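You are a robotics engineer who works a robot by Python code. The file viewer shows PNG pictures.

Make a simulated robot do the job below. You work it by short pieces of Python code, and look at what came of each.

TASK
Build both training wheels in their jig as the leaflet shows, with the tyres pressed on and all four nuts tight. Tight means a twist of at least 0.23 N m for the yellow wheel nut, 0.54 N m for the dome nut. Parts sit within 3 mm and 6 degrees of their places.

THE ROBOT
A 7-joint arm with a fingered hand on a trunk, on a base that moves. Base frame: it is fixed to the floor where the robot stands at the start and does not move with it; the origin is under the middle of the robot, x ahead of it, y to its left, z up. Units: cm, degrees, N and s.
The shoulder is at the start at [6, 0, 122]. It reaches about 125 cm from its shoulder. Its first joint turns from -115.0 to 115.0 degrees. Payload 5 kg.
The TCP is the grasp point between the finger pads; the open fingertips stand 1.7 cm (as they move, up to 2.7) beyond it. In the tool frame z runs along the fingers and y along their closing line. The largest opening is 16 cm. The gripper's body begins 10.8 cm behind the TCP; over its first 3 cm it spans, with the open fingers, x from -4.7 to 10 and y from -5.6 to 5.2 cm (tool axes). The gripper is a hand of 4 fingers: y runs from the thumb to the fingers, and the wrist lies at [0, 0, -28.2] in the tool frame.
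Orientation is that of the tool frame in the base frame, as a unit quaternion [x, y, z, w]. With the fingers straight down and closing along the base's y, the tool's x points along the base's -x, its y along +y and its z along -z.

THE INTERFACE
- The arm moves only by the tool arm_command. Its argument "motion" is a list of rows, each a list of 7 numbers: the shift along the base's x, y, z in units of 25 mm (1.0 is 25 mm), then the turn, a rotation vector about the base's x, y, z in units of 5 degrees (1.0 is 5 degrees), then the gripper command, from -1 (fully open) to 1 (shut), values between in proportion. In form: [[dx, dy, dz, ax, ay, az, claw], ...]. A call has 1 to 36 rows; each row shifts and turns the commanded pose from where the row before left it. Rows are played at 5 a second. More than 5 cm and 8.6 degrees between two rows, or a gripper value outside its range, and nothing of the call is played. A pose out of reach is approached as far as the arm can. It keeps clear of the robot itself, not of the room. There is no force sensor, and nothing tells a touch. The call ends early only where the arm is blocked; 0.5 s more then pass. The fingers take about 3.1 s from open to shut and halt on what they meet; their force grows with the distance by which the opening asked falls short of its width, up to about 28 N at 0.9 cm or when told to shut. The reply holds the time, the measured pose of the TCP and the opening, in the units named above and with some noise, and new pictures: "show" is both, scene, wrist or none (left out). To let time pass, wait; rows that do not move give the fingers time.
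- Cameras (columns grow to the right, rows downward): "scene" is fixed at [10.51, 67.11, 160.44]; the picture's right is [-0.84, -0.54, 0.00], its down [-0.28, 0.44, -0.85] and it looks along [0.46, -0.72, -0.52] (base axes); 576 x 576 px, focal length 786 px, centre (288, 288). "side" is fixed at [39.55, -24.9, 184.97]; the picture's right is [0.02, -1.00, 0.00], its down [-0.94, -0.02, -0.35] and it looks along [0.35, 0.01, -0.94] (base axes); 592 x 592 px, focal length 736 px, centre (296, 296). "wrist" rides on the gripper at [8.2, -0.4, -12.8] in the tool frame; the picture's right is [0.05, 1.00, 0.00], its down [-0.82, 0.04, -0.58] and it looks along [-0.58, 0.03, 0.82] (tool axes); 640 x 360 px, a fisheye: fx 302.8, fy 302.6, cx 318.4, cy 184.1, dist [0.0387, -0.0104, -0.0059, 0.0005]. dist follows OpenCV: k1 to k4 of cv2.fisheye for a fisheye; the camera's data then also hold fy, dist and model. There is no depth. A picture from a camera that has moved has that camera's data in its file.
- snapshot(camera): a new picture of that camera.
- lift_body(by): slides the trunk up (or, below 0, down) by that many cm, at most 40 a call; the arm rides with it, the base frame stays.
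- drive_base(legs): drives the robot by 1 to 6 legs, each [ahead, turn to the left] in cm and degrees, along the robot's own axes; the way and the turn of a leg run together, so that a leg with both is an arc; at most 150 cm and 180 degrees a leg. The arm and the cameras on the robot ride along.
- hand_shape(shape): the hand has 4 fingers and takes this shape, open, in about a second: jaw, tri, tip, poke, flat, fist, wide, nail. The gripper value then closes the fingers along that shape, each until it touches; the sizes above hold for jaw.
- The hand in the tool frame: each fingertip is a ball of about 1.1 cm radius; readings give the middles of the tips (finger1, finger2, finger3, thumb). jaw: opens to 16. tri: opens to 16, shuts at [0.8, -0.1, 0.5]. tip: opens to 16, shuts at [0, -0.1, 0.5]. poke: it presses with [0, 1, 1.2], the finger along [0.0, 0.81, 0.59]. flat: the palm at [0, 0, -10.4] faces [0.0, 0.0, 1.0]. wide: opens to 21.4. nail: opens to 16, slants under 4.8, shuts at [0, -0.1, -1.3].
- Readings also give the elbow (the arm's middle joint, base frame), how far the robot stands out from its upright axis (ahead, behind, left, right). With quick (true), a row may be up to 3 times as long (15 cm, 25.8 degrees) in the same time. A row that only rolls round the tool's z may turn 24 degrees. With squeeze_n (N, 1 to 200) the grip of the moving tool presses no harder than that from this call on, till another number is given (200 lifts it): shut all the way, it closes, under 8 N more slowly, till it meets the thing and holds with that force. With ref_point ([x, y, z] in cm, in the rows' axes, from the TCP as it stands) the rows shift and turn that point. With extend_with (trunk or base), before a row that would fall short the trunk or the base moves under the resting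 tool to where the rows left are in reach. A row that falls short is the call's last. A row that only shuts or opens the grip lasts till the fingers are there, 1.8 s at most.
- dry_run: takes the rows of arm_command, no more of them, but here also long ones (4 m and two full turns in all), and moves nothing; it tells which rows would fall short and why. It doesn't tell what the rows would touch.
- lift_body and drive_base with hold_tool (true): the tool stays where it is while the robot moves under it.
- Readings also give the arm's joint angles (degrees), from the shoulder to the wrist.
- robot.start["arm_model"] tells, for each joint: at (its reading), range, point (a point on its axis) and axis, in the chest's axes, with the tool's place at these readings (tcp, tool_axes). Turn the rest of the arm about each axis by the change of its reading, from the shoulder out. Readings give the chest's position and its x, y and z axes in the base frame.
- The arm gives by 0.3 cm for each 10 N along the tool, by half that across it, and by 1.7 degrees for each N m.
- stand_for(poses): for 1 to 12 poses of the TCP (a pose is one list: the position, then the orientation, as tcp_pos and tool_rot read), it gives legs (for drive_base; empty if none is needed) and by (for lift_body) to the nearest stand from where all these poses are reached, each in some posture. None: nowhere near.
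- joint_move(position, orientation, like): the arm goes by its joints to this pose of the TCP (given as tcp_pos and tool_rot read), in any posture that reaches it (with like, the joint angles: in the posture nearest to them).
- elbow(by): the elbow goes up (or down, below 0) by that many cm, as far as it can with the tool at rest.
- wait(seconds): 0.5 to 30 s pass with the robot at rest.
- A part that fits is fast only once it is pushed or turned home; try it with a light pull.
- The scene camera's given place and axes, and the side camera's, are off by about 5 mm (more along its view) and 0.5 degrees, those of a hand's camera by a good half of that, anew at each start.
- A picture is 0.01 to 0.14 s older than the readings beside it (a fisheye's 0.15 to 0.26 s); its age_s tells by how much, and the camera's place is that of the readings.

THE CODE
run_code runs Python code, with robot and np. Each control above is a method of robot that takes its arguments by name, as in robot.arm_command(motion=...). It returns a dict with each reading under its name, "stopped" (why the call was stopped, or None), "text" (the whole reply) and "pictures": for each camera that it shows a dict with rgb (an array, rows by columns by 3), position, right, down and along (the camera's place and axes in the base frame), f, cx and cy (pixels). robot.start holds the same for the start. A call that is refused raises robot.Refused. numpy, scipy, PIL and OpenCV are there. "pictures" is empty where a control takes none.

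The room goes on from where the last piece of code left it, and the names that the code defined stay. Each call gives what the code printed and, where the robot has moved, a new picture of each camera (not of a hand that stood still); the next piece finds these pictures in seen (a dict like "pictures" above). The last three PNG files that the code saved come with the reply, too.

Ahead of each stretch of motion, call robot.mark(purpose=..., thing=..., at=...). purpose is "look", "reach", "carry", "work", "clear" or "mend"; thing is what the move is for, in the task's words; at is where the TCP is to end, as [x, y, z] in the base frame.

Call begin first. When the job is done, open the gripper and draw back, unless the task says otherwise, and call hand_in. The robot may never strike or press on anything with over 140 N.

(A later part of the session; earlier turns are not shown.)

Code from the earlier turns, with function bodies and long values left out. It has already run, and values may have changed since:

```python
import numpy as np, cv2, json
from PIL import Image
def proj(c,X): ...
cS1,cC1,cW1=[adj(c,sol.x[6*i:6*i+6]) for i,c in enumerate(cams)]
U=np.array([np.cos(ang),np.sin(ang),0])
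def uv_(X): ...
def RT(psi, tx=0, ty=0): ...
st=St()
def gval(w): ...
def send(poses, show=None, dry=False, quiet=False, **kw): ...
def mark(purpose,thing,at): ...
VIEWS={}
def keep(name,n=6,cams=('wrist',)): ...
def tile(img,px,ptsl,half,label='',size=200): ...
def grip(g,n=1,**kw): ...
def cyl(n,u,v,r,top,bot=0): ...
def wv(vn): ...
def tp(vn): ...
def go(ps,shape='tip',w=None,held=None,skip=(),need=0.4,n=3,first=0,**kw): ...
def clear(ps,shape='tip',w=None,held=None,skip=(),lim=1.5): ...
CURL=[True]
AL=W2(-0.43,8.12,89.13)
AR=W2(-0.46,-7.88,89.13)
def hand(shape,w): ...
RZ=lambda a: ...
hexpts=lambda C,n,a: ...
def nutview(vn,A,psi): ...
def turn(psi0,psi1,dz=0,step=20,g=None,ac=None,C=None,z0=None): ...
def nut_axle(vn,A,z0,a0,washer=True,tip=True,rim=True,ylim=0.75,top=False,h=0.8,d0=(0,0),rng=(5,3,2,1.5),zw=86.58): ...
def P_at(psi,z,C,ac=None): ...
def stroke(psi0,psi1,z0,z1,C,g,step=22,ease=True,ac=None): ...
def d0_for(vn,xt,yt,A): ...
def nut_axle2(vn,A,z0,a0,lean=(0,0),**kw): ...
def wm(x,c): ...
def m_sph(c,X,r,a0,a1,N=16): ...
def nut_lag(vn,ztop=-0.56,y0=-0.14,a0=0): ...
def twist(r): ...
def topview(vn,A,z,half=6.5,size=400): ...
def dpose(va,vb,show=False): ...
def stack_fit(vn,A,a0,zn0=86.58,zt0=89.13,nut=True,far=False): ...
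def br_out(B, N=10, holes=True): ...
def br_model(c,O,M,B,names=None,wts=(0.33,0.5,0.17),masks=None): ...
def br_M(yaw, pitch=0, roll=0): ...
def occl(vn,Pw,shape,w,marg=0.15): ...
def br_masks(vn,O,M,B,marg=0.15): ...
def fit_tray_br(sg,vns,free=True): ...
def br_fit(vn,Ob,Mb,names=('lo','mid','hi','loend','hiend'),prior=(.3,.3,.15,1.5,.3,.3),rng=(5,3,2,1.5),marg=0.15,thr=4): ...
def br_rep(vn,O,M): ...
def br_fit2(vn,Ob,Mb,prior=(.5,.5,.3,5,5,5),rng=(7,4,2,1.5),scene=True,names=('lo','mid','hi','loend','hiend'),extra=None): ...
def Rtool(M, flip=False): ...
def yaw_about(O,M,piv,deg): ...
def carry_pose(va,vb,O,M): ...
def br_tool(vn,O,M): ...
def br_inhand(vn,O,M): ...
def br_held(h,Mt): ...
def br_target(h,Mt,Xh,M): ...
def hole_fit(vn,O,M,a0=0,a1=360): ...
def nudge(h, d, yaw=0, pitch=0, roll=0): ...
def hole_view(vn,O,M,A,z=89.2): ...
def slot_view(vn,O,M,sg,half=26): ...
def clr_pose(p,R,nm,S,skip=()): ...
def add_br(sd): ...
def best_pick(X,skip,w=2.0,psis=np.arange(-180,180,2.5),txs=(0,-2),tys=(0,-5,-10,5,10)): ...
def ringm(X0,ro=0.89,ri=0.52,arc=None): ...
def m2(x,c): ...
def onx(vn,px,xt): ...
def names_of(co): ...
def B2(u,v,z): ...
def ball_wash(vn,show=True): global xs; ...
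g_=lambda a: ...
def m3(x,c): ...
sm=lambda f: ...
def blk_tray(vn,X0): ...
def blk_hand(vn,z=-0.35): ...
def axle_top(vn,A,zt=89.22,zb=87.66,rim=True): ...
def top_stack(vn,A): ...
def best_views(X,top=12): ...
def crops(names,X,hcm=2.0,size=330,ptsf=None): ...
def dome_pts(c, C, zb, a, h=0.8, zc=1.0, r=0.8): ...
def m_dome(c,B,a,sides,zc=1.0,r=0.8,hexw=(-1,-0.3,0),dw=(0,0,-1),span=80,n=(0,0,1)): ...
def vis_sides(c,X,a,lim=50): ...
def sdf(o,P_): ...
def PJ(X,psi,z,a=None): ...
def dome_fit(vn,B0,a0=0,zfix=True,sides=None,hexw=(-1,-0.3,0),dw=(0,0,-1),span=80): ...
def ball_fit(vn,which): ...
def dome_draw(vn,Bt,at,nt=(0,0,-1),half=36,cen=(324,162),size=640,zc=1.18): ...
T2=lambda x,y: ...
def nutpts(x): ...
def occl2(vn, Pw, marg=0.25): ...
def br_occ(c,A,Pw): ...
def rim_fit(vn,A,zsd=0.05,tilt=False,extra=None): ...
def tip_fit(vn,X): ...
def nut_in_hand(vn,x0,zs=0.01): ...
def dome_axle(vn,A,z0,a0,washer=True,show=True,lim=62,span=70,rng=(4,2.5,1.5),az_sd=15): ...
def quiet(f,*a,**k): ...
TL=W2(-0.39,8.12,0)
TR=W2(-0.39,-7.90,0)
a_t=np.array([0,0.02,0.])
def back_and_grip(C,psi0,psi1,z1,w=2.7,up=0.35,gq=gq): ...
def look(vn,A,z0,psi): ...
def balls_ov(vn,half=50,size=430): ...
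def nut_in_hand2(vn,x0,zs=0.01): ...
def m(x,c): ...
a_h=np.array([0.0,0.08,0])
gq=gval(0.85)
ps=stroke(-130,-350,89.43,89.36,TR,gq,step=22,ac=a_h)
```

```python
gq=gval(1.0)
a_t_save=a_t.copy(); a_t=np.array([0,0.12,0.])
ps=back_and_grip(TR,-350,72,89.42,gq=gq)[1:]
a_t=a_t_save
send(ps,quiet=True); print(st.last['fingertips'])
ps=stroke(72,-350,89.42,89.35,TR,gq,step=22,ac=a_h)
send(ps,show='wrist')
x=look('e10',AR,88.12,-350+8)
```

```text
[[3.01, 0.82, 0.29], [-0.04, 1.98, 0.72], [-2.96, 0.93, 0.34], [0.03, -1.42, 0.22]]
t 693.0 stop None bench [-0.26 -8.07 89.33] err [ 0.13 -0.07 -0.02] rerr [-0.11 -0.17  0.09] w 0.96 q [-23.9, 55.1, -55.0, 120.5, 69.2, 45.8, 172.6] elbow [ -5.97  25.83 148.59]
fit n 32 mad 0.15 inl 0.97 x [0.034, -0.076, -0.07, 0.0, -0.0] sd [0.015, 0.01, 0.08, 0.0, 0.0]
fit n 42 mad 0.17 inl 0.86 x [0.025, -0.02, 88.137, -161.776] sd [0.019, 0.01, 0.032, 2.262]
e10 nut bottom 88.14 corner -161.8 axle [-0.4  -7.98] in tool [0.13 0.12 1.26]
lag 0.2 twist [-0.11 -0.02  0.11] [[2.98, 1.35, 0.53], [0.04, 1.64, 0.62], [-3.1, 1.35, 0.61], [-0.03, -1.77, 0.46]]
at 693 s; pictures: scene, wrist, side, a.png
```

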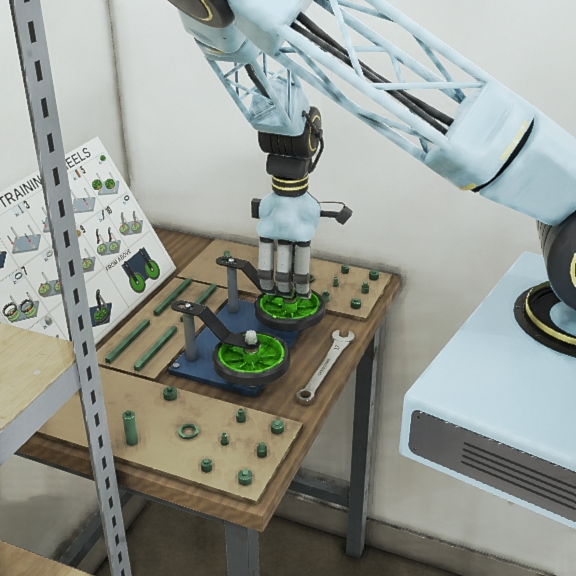

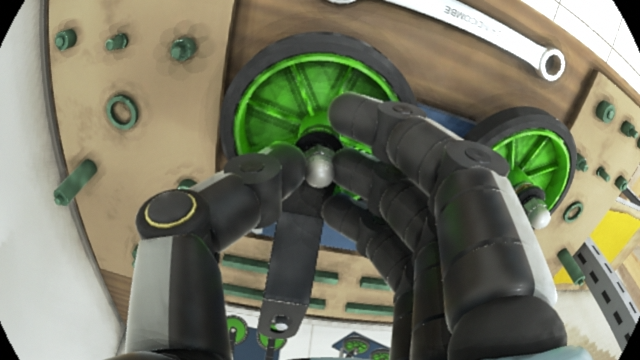

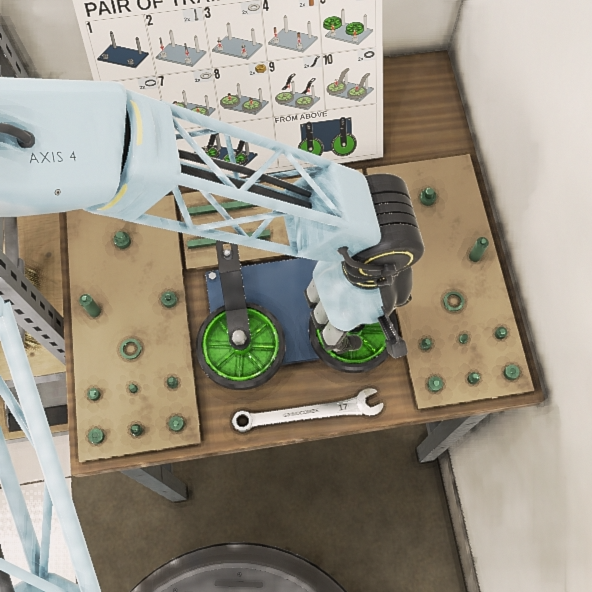

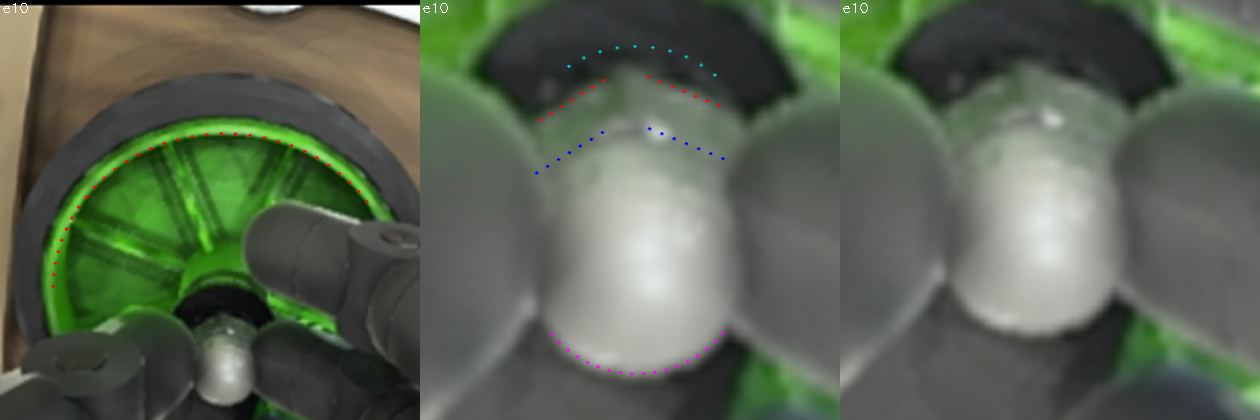

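```python
gq=gval(0.85)
a_t=np.array([0,0.12,0.])
ps=back_and_grip(TR,-350,75,89.38,gq=gq)
a_t=a_t_save
send(ps,quiet=True); print(st.last['fingertips'])
ps=stroke(75,-170,89.38,89.34,TR,gq,step=22,ac=a_h)
send(ps,show='wrist')
x=look('e11',AR,88.02,-170+8)
```

```text
[[2.96, 1.1, 0.3], [-0.02, 1.86, 0.63], [-2.96, 0.9, 0.34], [0.0, -1.45, 0.21]]
t 703.5 stop None bench [-0.45 -7.86 89.34] err [-0.04 -0.05  0.  ] rerr [ 0.28 -0.19 -0.43] w 0.9 q [3.1, 39.6, -19.7, 120.7, 31.8, 24.7, 21.9] elbow [-14.64   9.96 157.99]
fit n 23 mad 0.09 inl 1.00 x [0.212, 0.011, -0.03, -0.0, -0.0] sd [0.014, 0.011, 0.036, 0.0, 0.0]
fit n 49 mad 0.30 inl 0.78 x [0.012, -0.017, 87.983, 28.932] sd [0.017, 0.011, 0.03, 2.896]
e11 nut bottom 87.98 corner 28.9 axle [-0.24 -7.89] in tool [0.2  0.06 1.39]
lag 10.9 twist [ 0.17 -0.32 -0.36] [[3.05, 1.36, 0.61], [-0.02, 1.46, 0.62], [-2.99, 1.13, 0.54], [-0.05, -1.62, 0.35]]
at 703 s; pictures: scene, wrist, side, a.png
```

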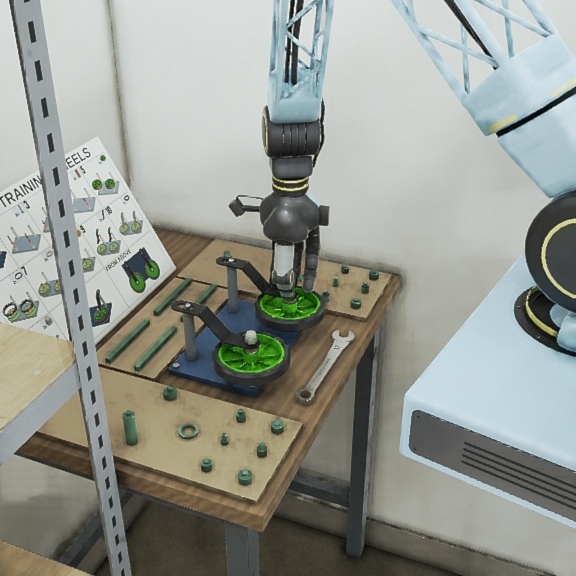

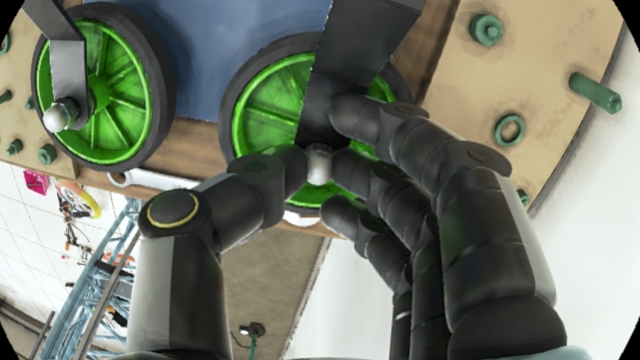

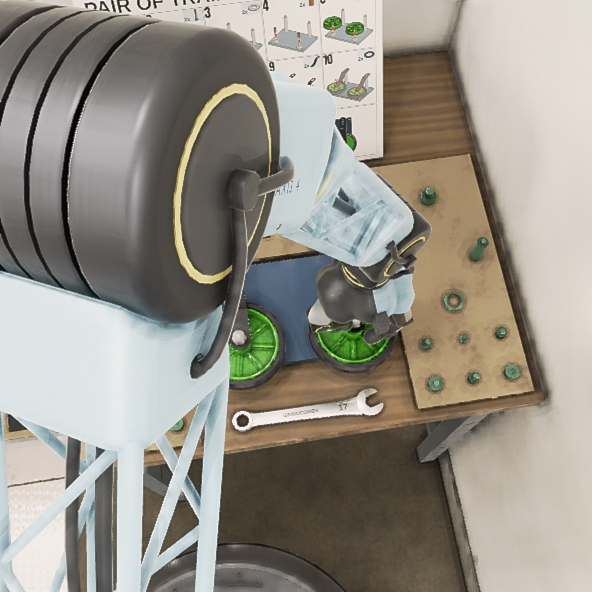

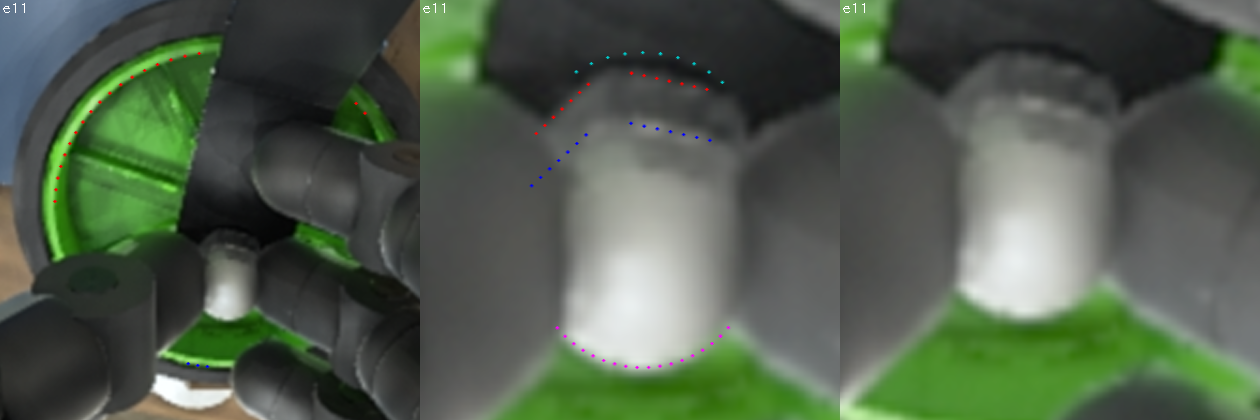

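```python
cyl('domeRa',-0.39,-7.90,0.98,90.0)
CURL[0]=True
a_nl=np.array([-0.05,-0.18,0.0])
for s_,T_ in (('R',TR),('L',TL)):
    for w in (2.6,1.0):
        nm,S=hand('nail',w); out=[]
        for psi in range(-360,0,10):
            p,R=PJ(T_,psi,88.05,a_nl); c_=clr_pose(p,R,nm,S,skip=('axle'+s_,'dome%sa'%s_,'BLo'+s_,'nut'+s_)); out.append('%d:%.1f%s'%(psi,c_[0],(c_[1][0]+c_[2]) if c_[0]<0.6 else ''))
        print(s_,w,' '.join(out))
nm,S=hand('nail',2.6); p,R=PJ(TR,-270,88.05,a_nl); print(clr_pose(p,R,nm,S,skip=('axleR','domeRa')))
```

```text
R 2.6 -360:1.5 -350:0.6 -340:1.4 -330:1.9 -320:1.9 -310:1.5 -300:0.8 -290:0.3tBSR -280:0.1tBSR -270:0.1tBSR -260:0.1tBSR -250:0.3tBSR -240:0.8 -230:1.4 -220:1.9 -210:1.9 -200:1.9 -190:1.9 -180:1.9 -170:1.9 -160:1.9 -150:1.9 -140:1.9 -130:1.4 -120:-0.1iBHiR -110:-1.2ipostR -100:-1.2iBHiR -90:0.3iBHiR -80:-1.2iBHiR -70:-1.2iBHiR -60:-0.1iBHiR -50:1.4 -40:1.6 -30:1.4 -20:1.3 -10:0.6
R 1.0 -360:0.7 -350:0.6 -340:0.7 -330:0.7 -320:1.1 -310:1.6 -300:1.1 -290:0.8 -280:0.7 -270:0.6 -260:0.7 -250:0.8 -240:1.1 -230:1.6 -220:1.7 -210:1.7 -200:1.7 -190:1.7 -180:1.7 -170:1.7 -160:1.7 -150:1.7 -140:1.7 -130:0.6 -120:-0.8iBHiR -110:-1.5ipostR -100:-1.3iBHiR -90:0.3iBHiR -80:-1.3iBHiR -70:-1.4ipostR -60:-0.8iBHiR -50:0.7 -40:1.1 -30:0.7 -20:0.7 -10:0.6
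L 2.6 -360:1.9 -350:1.9 -340:1.9 -330:1.9 -320:1.9 -310:1.5 -300:0.8 -290:0.3tBSL -280:0.1tBSL -270:0.1tBSL -260:0.1tBSL -250:0.3tBSL -240:0.8 -230:1.4 -220:1.9 -210:1.9 -200:1.3 -190:0.6 -180:1.5 -170:0.6 -160:1.3 -150:1.4 -140:1.6 -130:1.4 -120:-0.1iBHiL -110:-1.2ipostL -100:-1.2iBHiL -90:0.3iBHiL -80:-1.2iBHiL -70:-1.2iBHiL -60:-0.0iBHiL -50:1.4 -40:1.9 -30:1.9 -20:1.9 -10:1.9
L 1.0 -360:1.7 -350:1.7 -340:1.7 -330:1.7 -320:1.7 -310:1.6 -300:1.1 -290:0.8 -280:0.7 -270:0.6 -260:0.7 -250:0.8 -240:1.1 -230:1.6 -220:1.1 -210:0.7 -200:0.7 -190:0.6 -180:0.7 -170:0.6 -160:0.7 -150:0.7 -140:1.2 -130:0.6 -120:-0.9iBHiL -110:-1.5ipostL -100:-1.3iBHiL -90:0.2iBHiL -80:-1.3iBHiL -70:-1.4ipostL -60:-0.8iBHiL -50:0.7 -40:1.7 -30:1.7 -20:1.7 -10:1.7
(0.07, 'thumb', 'BSR')
at 703 s; pictures: none, as the robot has not moved
```

```python
send([(st.p,st.R,gval(2.8)),(st.p+[0,0,0.7],st.R,gval(4)),(st.p+[0,0,1.4],st.R,gval(5))],quiet=True)
r=robot.hand_shape(shape='nail'); st.last=r; st.g=-1
keep('e12',8,('wrist','scene'))
x,B,t=dome_axle('e12',AR,88.0,22)
sc=VIEWS['e12']['scene']['rgb']
Image.fromarray(np.hstack([t,tile(g_(wv('e12')[1]),proj(wv('e12')[0],B+[0,0,0.6]),[],30,'e12',420),tile(g_(sc),proj(cC1,B+[0,0,0.6]),[],16,'scene',420)])).save('a.png')
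```

```text
fit n 68 mad 0.15 inl 0.91 x [0.268, 0.017, -0.014, 0.0, -0.0] sd [0.011, 0.007, 0.017, 0.0, 0.0]
fit n 51 mad 0.21 inl 0.88 x [0.008, -0.018, 87.982, 26.284] sd [0.011, 0.009, 0.025, 2.621]
e12 nut bottom 87.98 corner 26.3 axle [-0.18 -7.88] in tool [0.18 0.07 2.73]
at 706 s; pictures: scene, wrist, side, a.png
```

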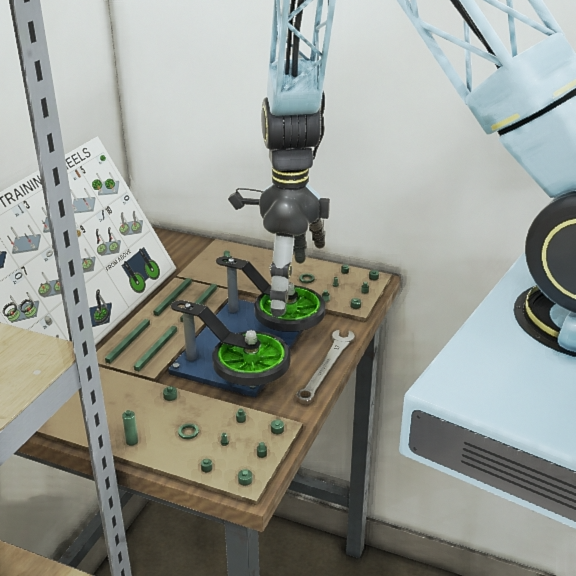

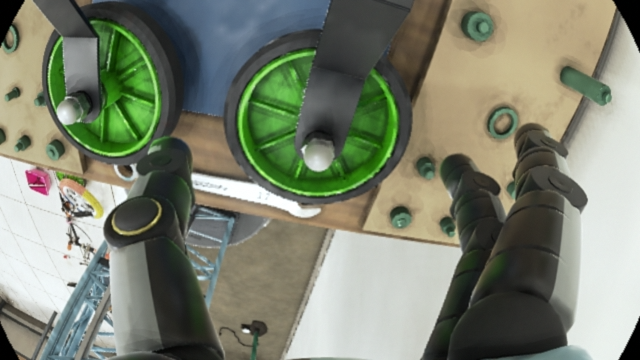

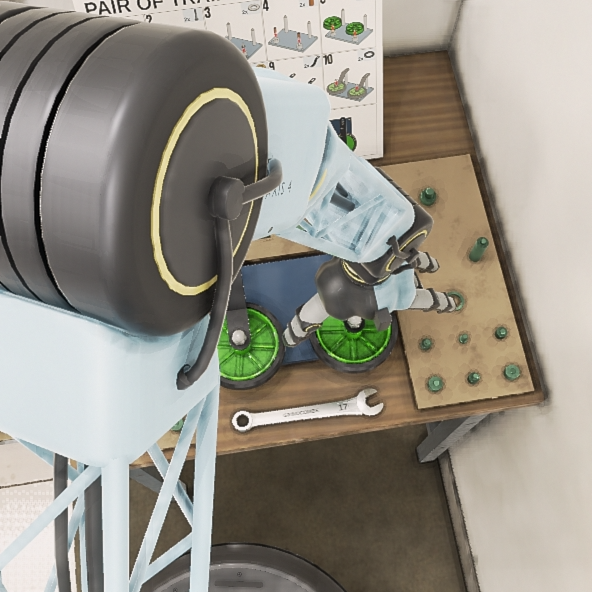

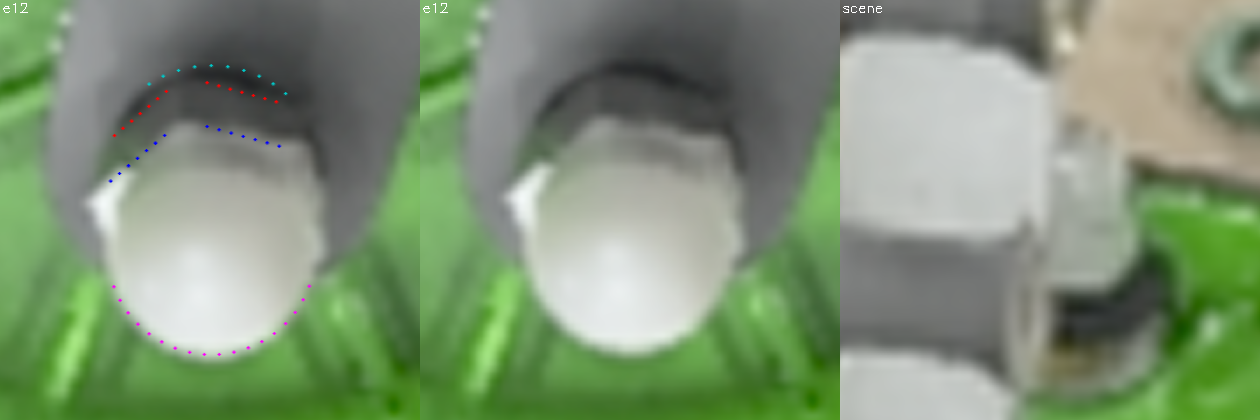

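```python
TRn=TR+0.03*U
N=14; ps=[]; p0=st.p.copy(); p1,R1=PJ(TRn,-154,88.12,a_nl)
for i in range(1,N+1):
    f=sm(i/N); X=p0+(p1-p0)*sm(min(1,i/8)); X[2]=p0[2]+(p1[2]-p0[2])*sm(i/N)
    ps.append((X,RT(-170+16*f),gval(max(2.6,16-1.05*i))))
go(ps,'nail',None,skip=('axleR','domeRa','nutR'),need=0.2,n=2)
keep('e13',6); x,B,t=dome_axle('e13',AR,88.0,26); print(st.last['fingertips'])
Image.fromarray(np.hstack([t,tile(g_(wv('e13')[1]),(318,185),[],50,'e13',420)])).save('a.png')
```

```text
14 rows [((0.63, 'f2', 13), 'BLoR')]
t 710.2 stop None bench [-0.29 -8.13 88.1 ] err [-0.04 -0.1  -0.02] rerr [-0.01  0.06  0.18] w 2.62 q [6.6, 40.4, -15.4, 120.1, 26.3, 22.7, 10.2] elbow [-14.56   7.81 157.1 ]
fit n 38 mad 0.11 inl 1.00 x [0.223, 0.016, -0.056, -0.0, -0.0] sd [0.015, 0.009, 0.022, 0.0, 0.0]
fit n 55 mad 0.30 inl 0.67 x [0.005, -0.016, 88.008, 25.678] sd [0.014, 0.01, 0.024, 2.647]
e13 nut bottom 88.01 corner 25.7 axle [-0.23 -7.88] in tool [ 0.16 -0.2   0.15]
[[3.05, 12.29, -1.39], [0.03, 2.18, -1.3], [-3.04, 11.88, -1.06], [-0.03, -2.59, -1.35]]
at 710 s; pictures: scene, wrist, side, a.png
```

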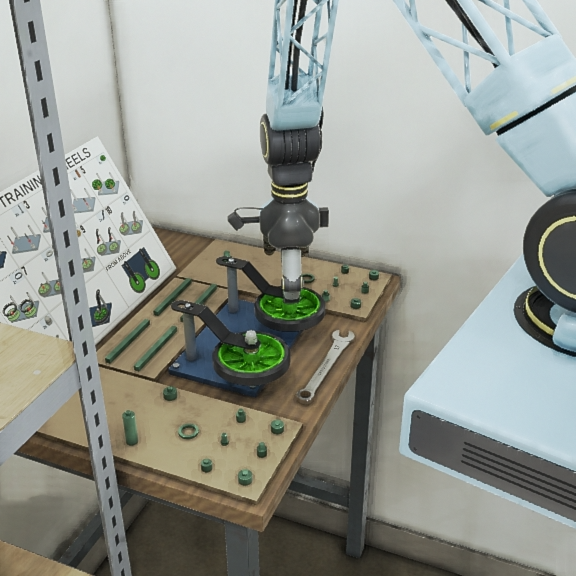

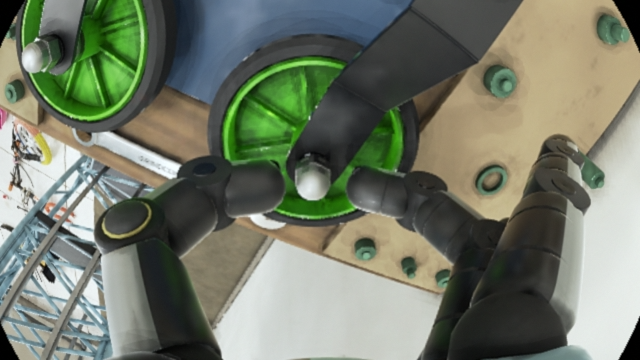

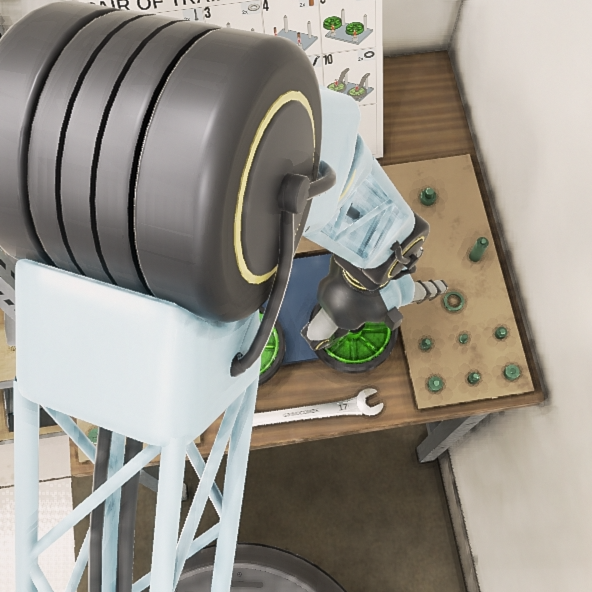

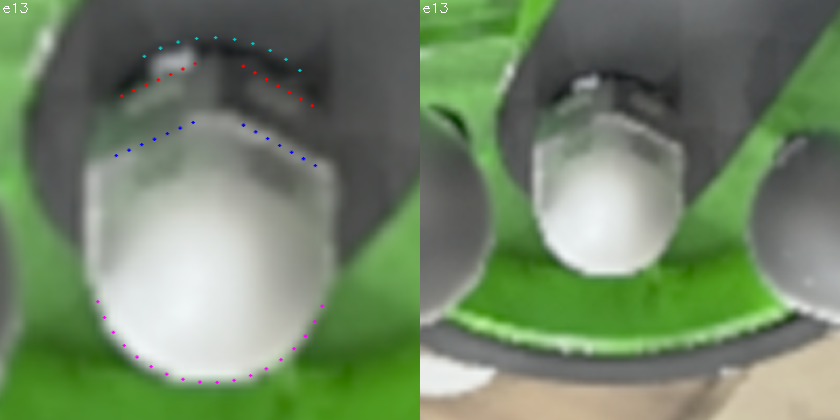

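```python
grip(1.0,2,squeeze_n=14)
keep('e14',6); x,B,t=dome_axle('e14',AR,88.0,26,span=45); print(st.last['fingertips'])
Image.fromarray(np.hstack([t,tile(g_(wv('e14')[1]),(318,185),[],50,'e14',420)])).save('a.png')
```

```text
t 711.9 stop None bench [-0.31 -8.12 88.12] err [-0.06 -0.09 -0.  ] rerr [0.   0.07 0.21] w 1.0 q [6.6, 40.4, -15.4, 120.1, 26.3, 22.8, 10.2] elbow [-14.56   7.81 157.1 ]
fit n 34 mad 0.13 inl 0.94 x [0.207, 0.022, -0.037, -0.0, -0.0] sd [0.017, 0.009, 0.036, 0.0, 0.0]
fit n 52 mad 0.25 inl 0.79 x [0.005, -0.036, 87.997, 29.513] sd [0.01, 0.011, 0.018, 2.32]
e14 nut bottom 88.00 corner 29.5 axle [-0.25 -7.89] in tool [ 0.15 -0.18  0.16]
[[3.01, 10.78, -0.18], [0.01, 1.39, -1.19], [-2.97, 11.0, -0.32], [-0.02, -1.93, -1.34]]
at 712 s; pictures: scene, wrist, side, a.png
```

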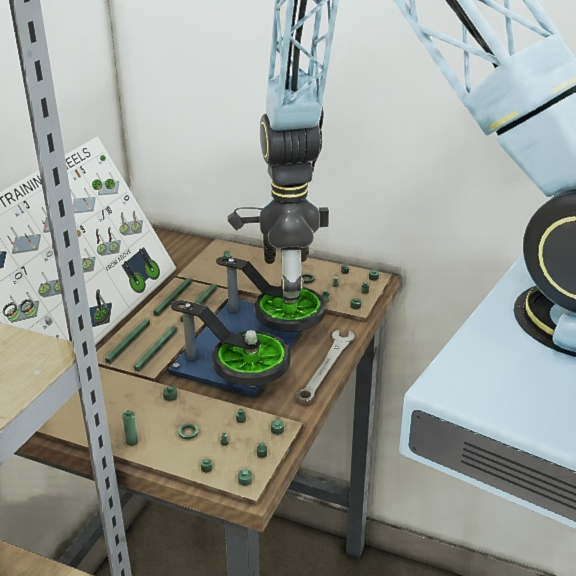

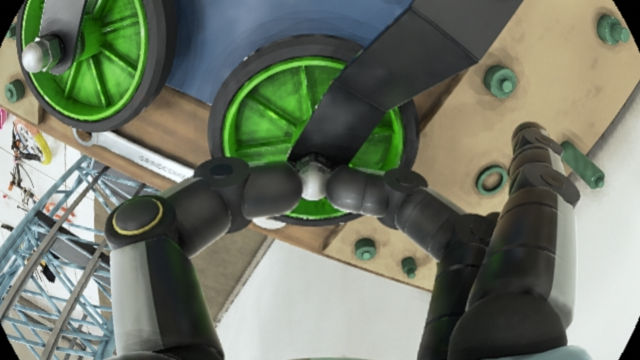

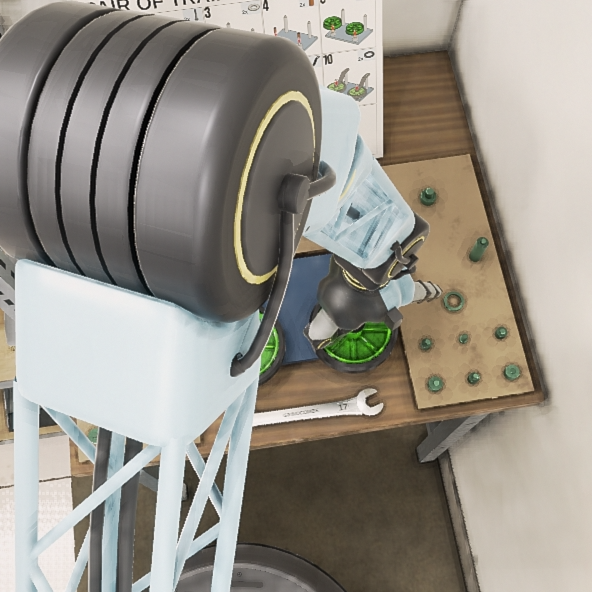

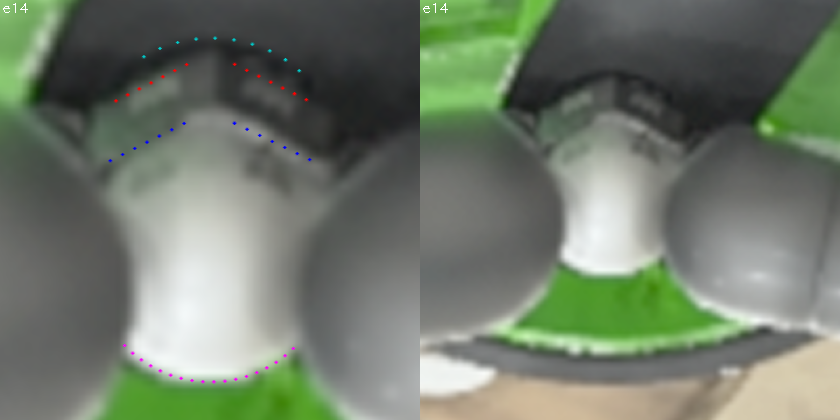

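```python
a_nl=np.array([-0.02,-0.19,0.0])
def nlook(vn,A,z0,psi,lag0=3):
    keep(vn,6); x,B,t=quiet(dome_axle,vn,A,z0,psi+180+lag0,span=40)
    p,R=tp(vn); pic=st.last['pictures'].get('wrist')
    print(vn,'psi',psi,'z %.2f'%x[2],'corner %.1f'%x[3],'lag %.1f'%(x[3]-(psi+180)),'axle',uv_(B)[:2],'tool',R.inv().apply(B-p),'twist',twist(st.last),'rerr',(R*st.R.inv()).as_rotvec(degrees=True),st.last['fingertips'][1],st.last['fingertips'][3])
    return x,np.hstack([t,tile(g_(wv(vn)[1]),(318,185),[],50,vn,420)])
ps=stroke(-154,-254,88.12,88.08,TRn,1.0,step=20,ac=a_nl)
print(clear(ps,'nail',1.0,skip=('axleR','domeRa','nutR'))[:3])
send(ps,show='wrist'); x,t=nlook('e15',AR,87.96,-254); Image.fromarray(t).save('a.png')
```

```text
[((0.42, 'f2', 4), 'BLoR'), ((0.76, 'thumb', 5), 'BSR'), ((1.45, 'thumb', 5), 'BHiR')]
t 713.5 stop None bench [-0.61 -7.93 88.16] err [-0.08  0.03  0.08] rerr [ 0.12 -0.14  0.21] w 0.94 q [-11.2, 46.4, -37.6, 120.6, 56.1, 32.4, 85.0] elbow [ -9.7   17.14 154.06]
e15 psi -254 z 87.95 corner -64.4 lag 9.6 axle [-0.41 -8.01] tool [ 0.14 -0.17  0.2 ] twist [0.   0.   0.13] rerr [ 0.12 -0.14  0.21] [0.06, 1.51, -1.18] [0.01, -2.0, -1.37]
at 713 s; pictures: scene, wrist, side, a.png
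```

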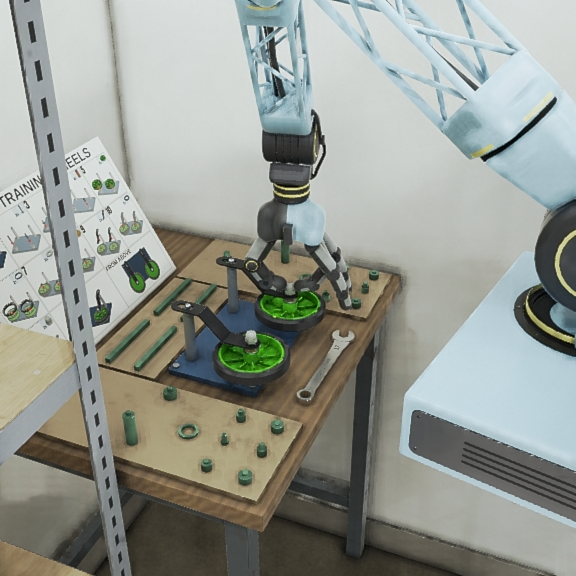

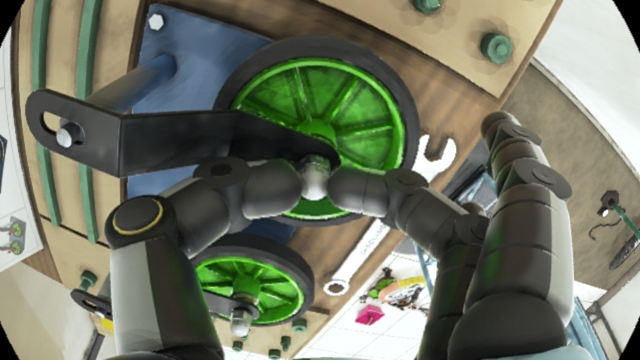

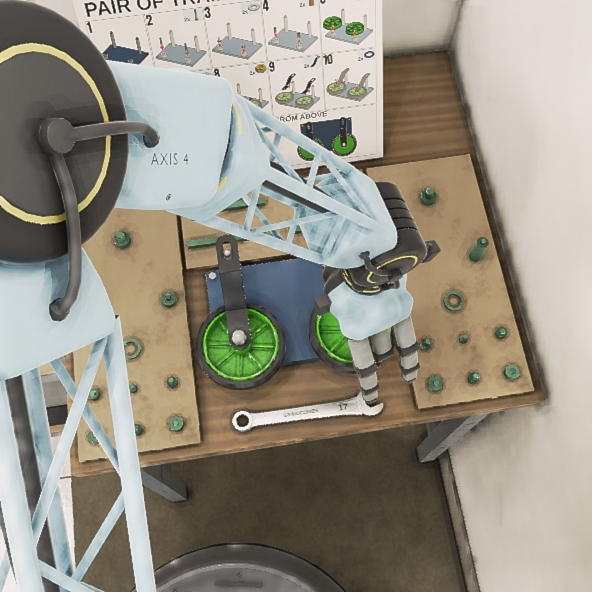

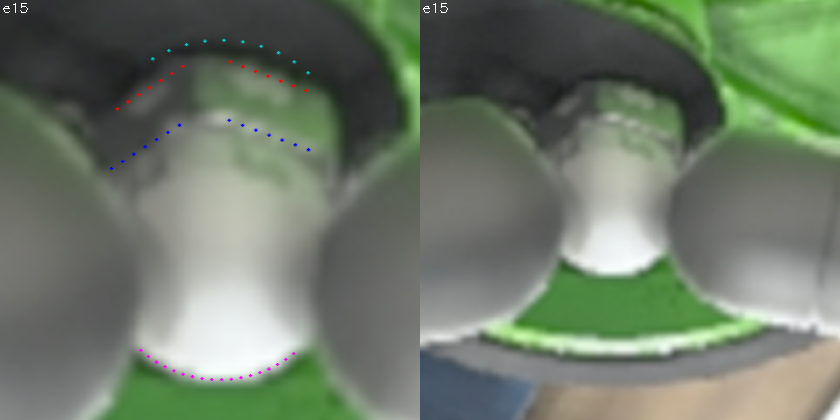

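```python
ts=[]; psi=-254
for i in range(3):
    ps=stroke(psi,psi-28,st.p[2],st.p[2]-0.012,TRn,1.0,step=14,ac=a_nl,ease=False); psi-=28
    send(ps,show='wrist',squeeze_n=200,quiet=True); x,t=nlook('e16_%d'%i,AR,87.93,psi,8); ts.append(t[:,:420])
    if x[3]-(psi+180)>17 or twist(st.last)[2]>0.75: break
Image.fromarray(np.hstack(ts)).save('a.png')
```

```text
e16_0 psi -282 z 87.97 corner -116.9 lag -14.9 axle [-0.46 -7.99] tool [ 0.13 -0.16  0.21] twist [-0.08 -0.08  0.03] rerr [-0.   -0.14  0.01] [0.06, 1.51, -1.18] [0.04, -1.99, -1.3]
e16_1 psi -310 z 87.97 corner -127.0 lag 3.0 axle [-0.44 -7.95] tool [ 0.07 -0.13  0.26] twist [-0.2  -0.11  0.4 ] rerr [-0.2  -0.22  0.42] [0.0, 1.46, -1.15] [0.03, -1.9, -1.27]
e16_2 psi -338 z 87.99 corner -134.8 lag 23.2 axle [-0.34 -7.78] tool [ 0.11 -0.15  0.25] twist [0.22 0.06 0.35] rerr [ 0.13 -0.05  0.22] [-0.03, 1.57, -1.07] [-0.03, -1.97, -1.24]
at 716 s; pictures: scene, wrist, side, a.png
```

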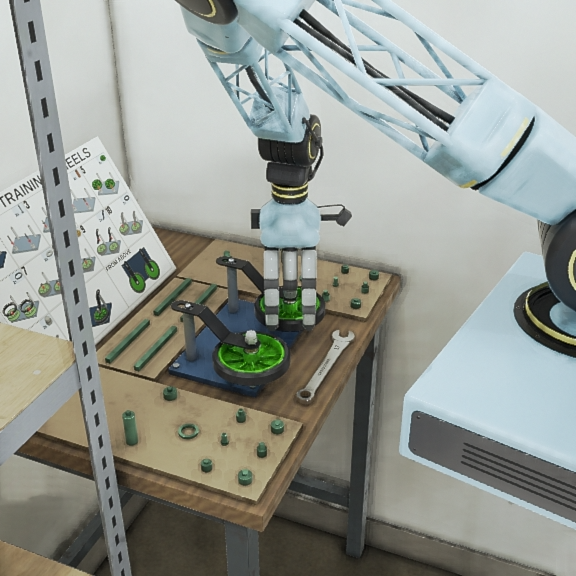

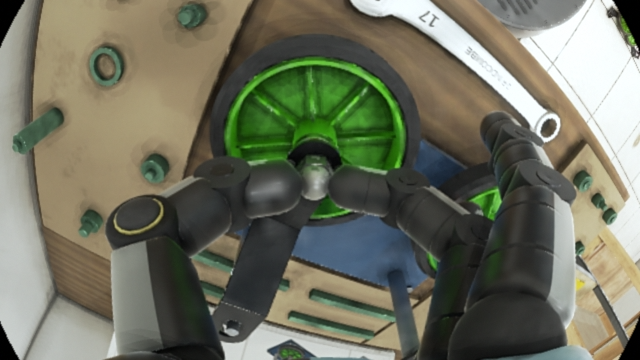

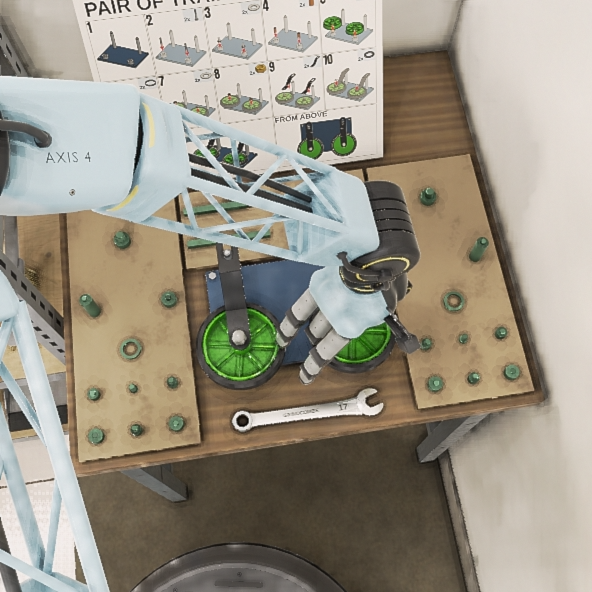

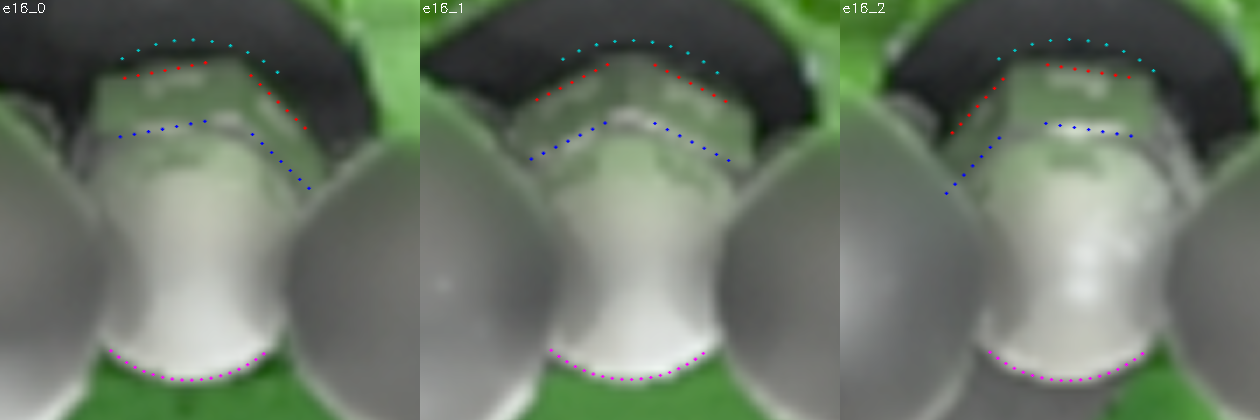

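```python
for vn in ['e13','e14','e15','e16_0','e16_1','e16_2','a13','a14','a15','a16','a17_2','a19','a20_3','a20_9','a22','a23_2','a24_0','a24_7','Ln7','Ln8','Ln10_2','Ln14','Ln15_2','Ln16']:
    d=VIEWS[vn]['r']; print(vn,d['t'],d['width'],d['fingertips'],'z cmd %.2f'%VIEWS[vn]['cmd'][2],'z %.2f'%d['tcp_pos'][2])
print(st.last['text'])
```

```text
e13 710.2 2.62 [[3.05, 12.29, -1.39], [0.03, 2.18, -1.3], [-3.04, 11.88, -1.06], [-0.03, -2.59, -1.35]] z cmd 88.12 z 88.05
e14 711.9 1.0 [[3.01, 10.78, -0.18], [0.01, 1.39, -1.19], [-2.97, 11.0, -0.32], [-0.02, -1.93, -1.34]] z cmd 88.12 z 88.07
e15 713.5 0.94 [[2.94, 9.42, 0.5], [0.06, 1.51, -1.18], [-2.95, 9.48, 0.43], [0.01, -2.0, -1.37]] z cmd 88.08 z 88.21
e16_0 714.3 0.89 [[3.01, 9.49, 0.47], [0.06, 1.51, -1.18], [-2.95, 9.48, 0.43], [0.04, -1.99, -1.3]] z cmd 88.07 z 88.18
e16_1 715.1 0.82 [[3.01, 9.49, 0.47], [0.0, 1.46, -1.15], [-2.95, 9.48, 0.43], [0.03, -1.9, -1.27]] z cmd 88.06 z 88.19
e16_2 715.9 0.82 [[3.01, 9.49, 0.47], [-0.03, 1.57, -1.07], [-3.02, 9.53, 0.46], [-0.03, -1.97, -1.24]] z cmd 88.04 z 88.18
a13 384.2 2.4 [[3.06, 12.41, -1.5], [-0.02, 2.18, -1.25], [-3.01, 12.47, -1.51], [-0.01, -2.48, -1.39]] z cmd 86.90 z 86.83
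a14 388.2 0.79 [[3.04, 9.65, 0.47], [-0.06, 1.39, -1.15], [-2.94, 9.49, 0.33], [-0.01, -1.91, -1.45]] z cmd 86.88 z 86.88
a15 394.4 0.74 [[2.96, 10.33, 0.07], [-0.06, 1.39, -1.1], [-2.91, 10.37, 0.08], [0.01, -1.95, -1.39]] z cmd 86.86 z 86.86
a16 395.5 0.51 [[2.97, 9.7, 0.27], [-0.06, 1.39, -1.1], [-2.97, 10.78, -0.25], [-0.04, -1.82, -1.29]] z cmd 86.86 z 86.88
a17_2 398.2 0.39 [[2.96, 9.43, 0.48], [0.03, 1.17, -1.05], [-3.01, 9.53, 0.45], [0.0, -1.81, -1.35]] z cmd 86.86 z 86.91
a19 406.8 1.12 [[2.92, 11.74, -0.73], [-0.01, 1.34, -1.31], [-3.04, 11.52, -0.65], [0.01, -1.99, -1.4]] z cmd 86.58 z 86.61
a20_3 410.4 1.1 [[2.94, 11.52, -0.72], [0.02, 1.36, -1.21], [-3.04, 11.52, -0.65], [-0.01, -1.86, -1.38]] z cmd 86.58 z 86.53
a20_9 415.4 0.59 [[3.01, 11.8, -0.87], [-0.03, 1.41, -1.09], [-3.06, 11.78, -0.89], [0.01, -1.89, -1.25]] z cmd 86.58 z 86.77
a22 421.2 0.74 [[2.98, 11.99, -1.15], [-0.02, 1.36, -1.13], [-2.97, 11.86, -0.97], [-0.01, -1.94, -1.3]] z cmd 86.60 z 86.60
a23_2 423.9 0.63 [[3.01, 9.48, 0.4], [-0.02, 1.36, -1.13], [-2.94, 9.39, 0.45], [-0.01, -1.94, -1.3]] z cmd 86.60 z 86.77
a24_0 426.4 0.45 [[3.01, 9.48, 0.4], [0.0, 1.25, -1.11], [-2.99, 9.45, 0.37], [-0.04, -1.79, -1.29]] z cmd 86.60 z 86.83
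a24_7 432.9 0.38 [[3.01, 9.48, 0.4], [-0.02, 1.33, -1.03], [-2.99, 9.45, 0.37], [0.0, -1.91, -1.3]] z cmd 86.60 z 86.86
Ln7 452.1 0.98 [[2.99, 10.02, 0.14], [-0.06, 1.49, -1.19], [-2.93, 10.06, 0.22], [-0.02, -2.03, -1.39]] z cmd 86.58 z 86.81
Ln8 453.4 0.74 [[3.04, 9.52, 0.53], [-0.02, 1.34, -1.21], [-3.05, 9.59, 0.51], [0.01, -1.95, -1.3]] z cmd 86.55 z 86.81
Ln10_2 456.6 0.68 [[3.04, 9.52, 0.53], [-0.02, 1.34, -1.21], [-3.05, 9.59, 0.51], [-0.05, -1.9, -1.22]] z cmd 86.55 z 86.70
Ln14 463.3 0.95 [[3.03, 11.67, -0.92], [-0.05, 1.39, -1.18], [-2.98, 11.83, -0.86], [0.0, -1.91, -1.47]] z cmd 86.55 z 86.61
Ln15_2 466.3 0.82 [[3.04, 9.54, 0.34], [0.0, 1.44, -1.08], [-2.98, 9.69, 0.33], [-0.04, -2.02, -1.3]] z cmd 86.55 z 86.52
Ln16 467.0 0.81 [[2.99, 9.42, 0.53], [-0.04, 1.52, -1.12], [-3.07, 9.57, 0.4], [-0.04, -2.02, -1.3]] z cmd 86.55 z 86.66
t: 715.9
tcp_pos: [72.32, -32.04, 88.18]
tool_rot: [-0.276, 0.961, 0.002, 0.0]
width: 0.82
shape: nail
fingertips: [[3.01, 9.49, 0.47], [-0.03, 1.57, -1.07], [-3.02, 9.53, 0.46], [-0.03, -1.97, -1.24]]
joint angles: [-22.5, 54.7, -52.4, 120.6, 69.3, 43.8, 160.3]
elbow: [61.3, -0.58, 148.73]
joints allow a turn about the tool's z of: [10.0, -360.0]
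trunk travel left (down, up): [-57.5, 41.5]
robot x, y, heading: [15.01, -12.83, -1.1]
stands out: [63.8, 31.0, 35.0, 35.0]
chest position: [14.88, -12.99, 121.99]
chest axes: [[0.9999, -0.0163, 0.0001], [0.0163, 0.9999, -0.0003], [-0.0001, 0.0003, 1.0]]
at 716 s; pictures: none, as the robot has not moved
```

```python
mark('clear','right dome nut',st.p)
grip(gval(2.5),3)
keep('e17',8,('wrist','scene')); d=dpose('e16_2','e17')
x,B,t=dome_axle('e17',AR,87.97,-135)
Image.fromarray(np.hstack([t,tile(g_(wv('e17')[1]),(316,175),[],36,'e17',420),tile(g_(wv('e16_2')[1]),(316,175),[],36,'e16_2',420)])).save('a.png')
```

```text
t 717.7 stop None bench [-0.46 -7.67 87.99] err [-0.02  0.06 -0.06] rerr [ 0.07 -0.    0.31] w 2.55 q [-22.3, 54.9, -52.2, 120.5, 69.3, 43.7, 160.2] elbow [ -5.88  24.77 148.42]
e16_2 -> e17 n 157 med 0.79 shift [-0.022, 0.057, -0.242] turn [0.048, -0.073, -3.577] sd z 0.014 => 2.10 Nm
fit n 43 mad 0.13 inl 0.95 x [-0.1, 0.031, -0.042, -0.0, -0.0] sd [0.008, 0.007, 0.021, 0.0, 0.0]
fit n 47 mad 0.25 inl 0.85 x [0.042, 0.001, 87.991, -121.437] sd [0.013, 0.009, 0.022, 2.497]
e17 nut bottom 87.99 corner -121.4 axle [-0.52 -7.85] in tool [ 0.13 -0.15  0.04]
at 718 s; pictures: scene, wrist, side, a.png
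```

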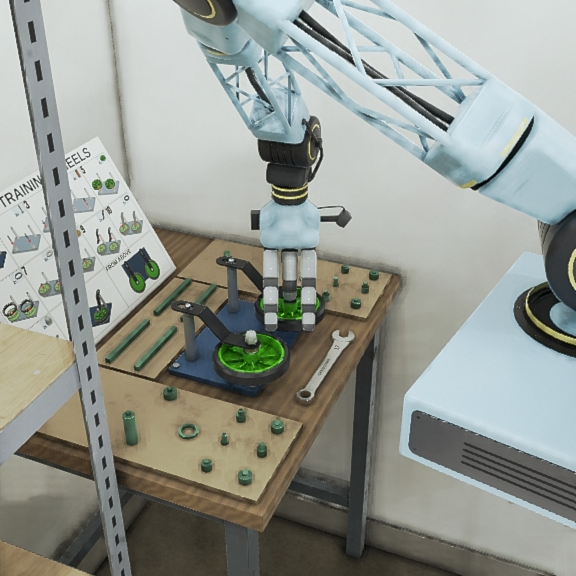

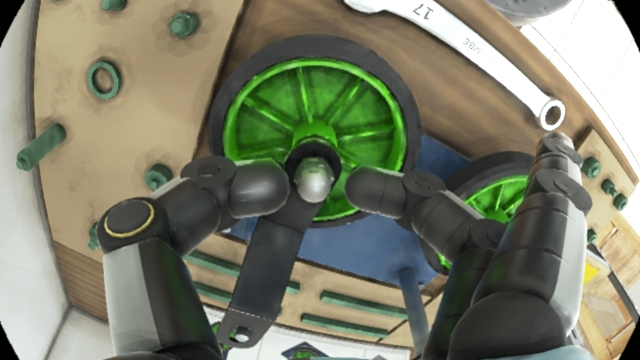

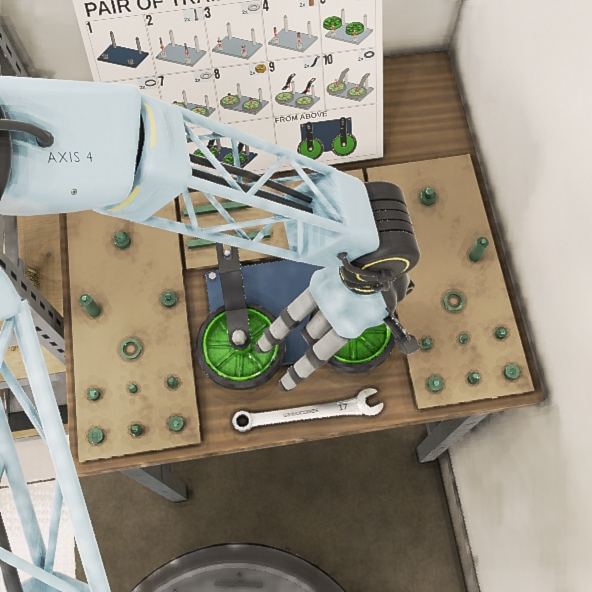

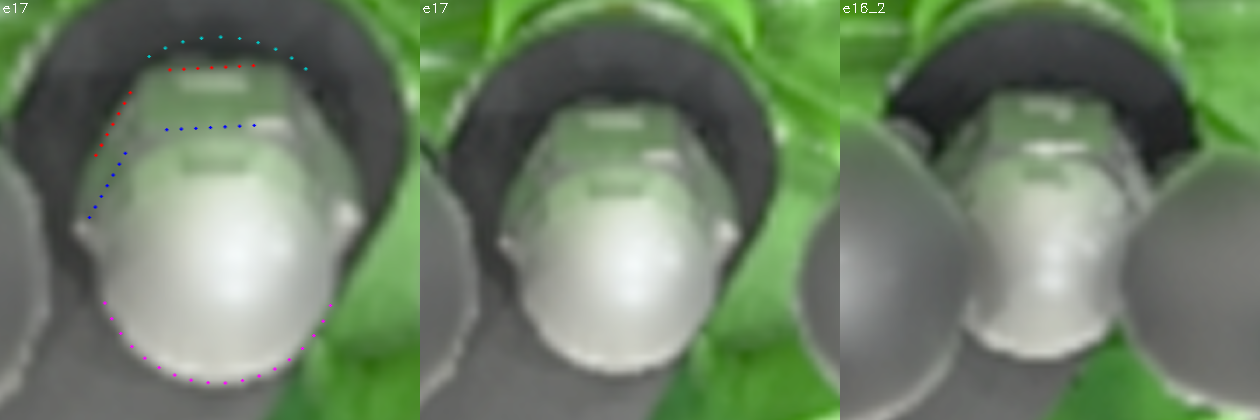

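```python
gw=gval(2.5); TLn=TL+0.0*U
p1,R1=PJ(TLn,-153.5,88.15,a_nl)
mark('reach','left dome nut',p1)
p0=st.p.copy(); ps=[(p0+[0,0,0.7],st.R,gw),(p0+[0,0,1.8],st.R,gw)]; N=13
for i in range(1,N+1):
    z=np.interp(i,[0,1,2,9,10,11,12,13],[89.9,90.7,91.0,91.0,90.6,89.7,88.7,88.15])
    X=p0+(p1-p0)*sm(i/(N-3)); X[2]=z; ps.append((X,RT(-338+184.5*sm(i/(N-1.5))),gw))
print(clear(ps,'nail',2.5)[:6])
go(ps,'nail',2.5,skip=('domeLa','domeRa','axleL','axleR','BLoL','BLoR','nutL','nutR'),need=0.35,n=3,quick=True)
keep('f1',6); x,B,t=dome_axle('f1',AL,88.05,26.6); print(st.last['fingertips'])
Image.fromarray(np.hstack([t,tile(g_(wv('f1')[1]),(318,185),[],50,'f1',420)])).save('a.png')
```

```text
[((0.33, 'f2', 0), 'domeRa'), ((0.33, 'thumb', 13), 'domeLa'), ((0.64, 'f2', 14), 'BLoL'), ((0.72, 'f2', 0), 'BLoR'), ((0.77, 'f2', 0), 'axleR'), ((0.8, 'thumb', 14), 'axleL')]
15 rows []
t 721.4 stop None bench [-0.52  7.89 88.01] err [-0.22 -0.11 -0.14] rerr [-0.14 -0.38  0.28] w 2.55 q [-7.6, 37.0, -12.3, 129.1, 27.8, 15.9, 23.5] elbow [-14.58  16.85 159.35]
fit n 39 mad 0.07 inl 0.95 x [0.087, -0.017, 0.003, 0.0, 0.0] sd [0.01, 0.007, 0.017, 0.0, 0.0]
fit n 55 mad 0.22 inl 0.76 x [-0.078, -0.031, 87.986, 27.947] sd [0.009, 0.009, 0.018, 1.885]
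f1 nut bottom 87.99 corner 27.9 axle [-0.42  8.07] in tool [ 0.17 -0.12  0.02]
[[2.95, 12.54, -1.49], [0.04, 2.3, -1.09], [-3.04, 12.43, -1.49], [0.01, -2.57, -1.43]]
at 721 s; pictures: scene, wrist, side, a.png
```

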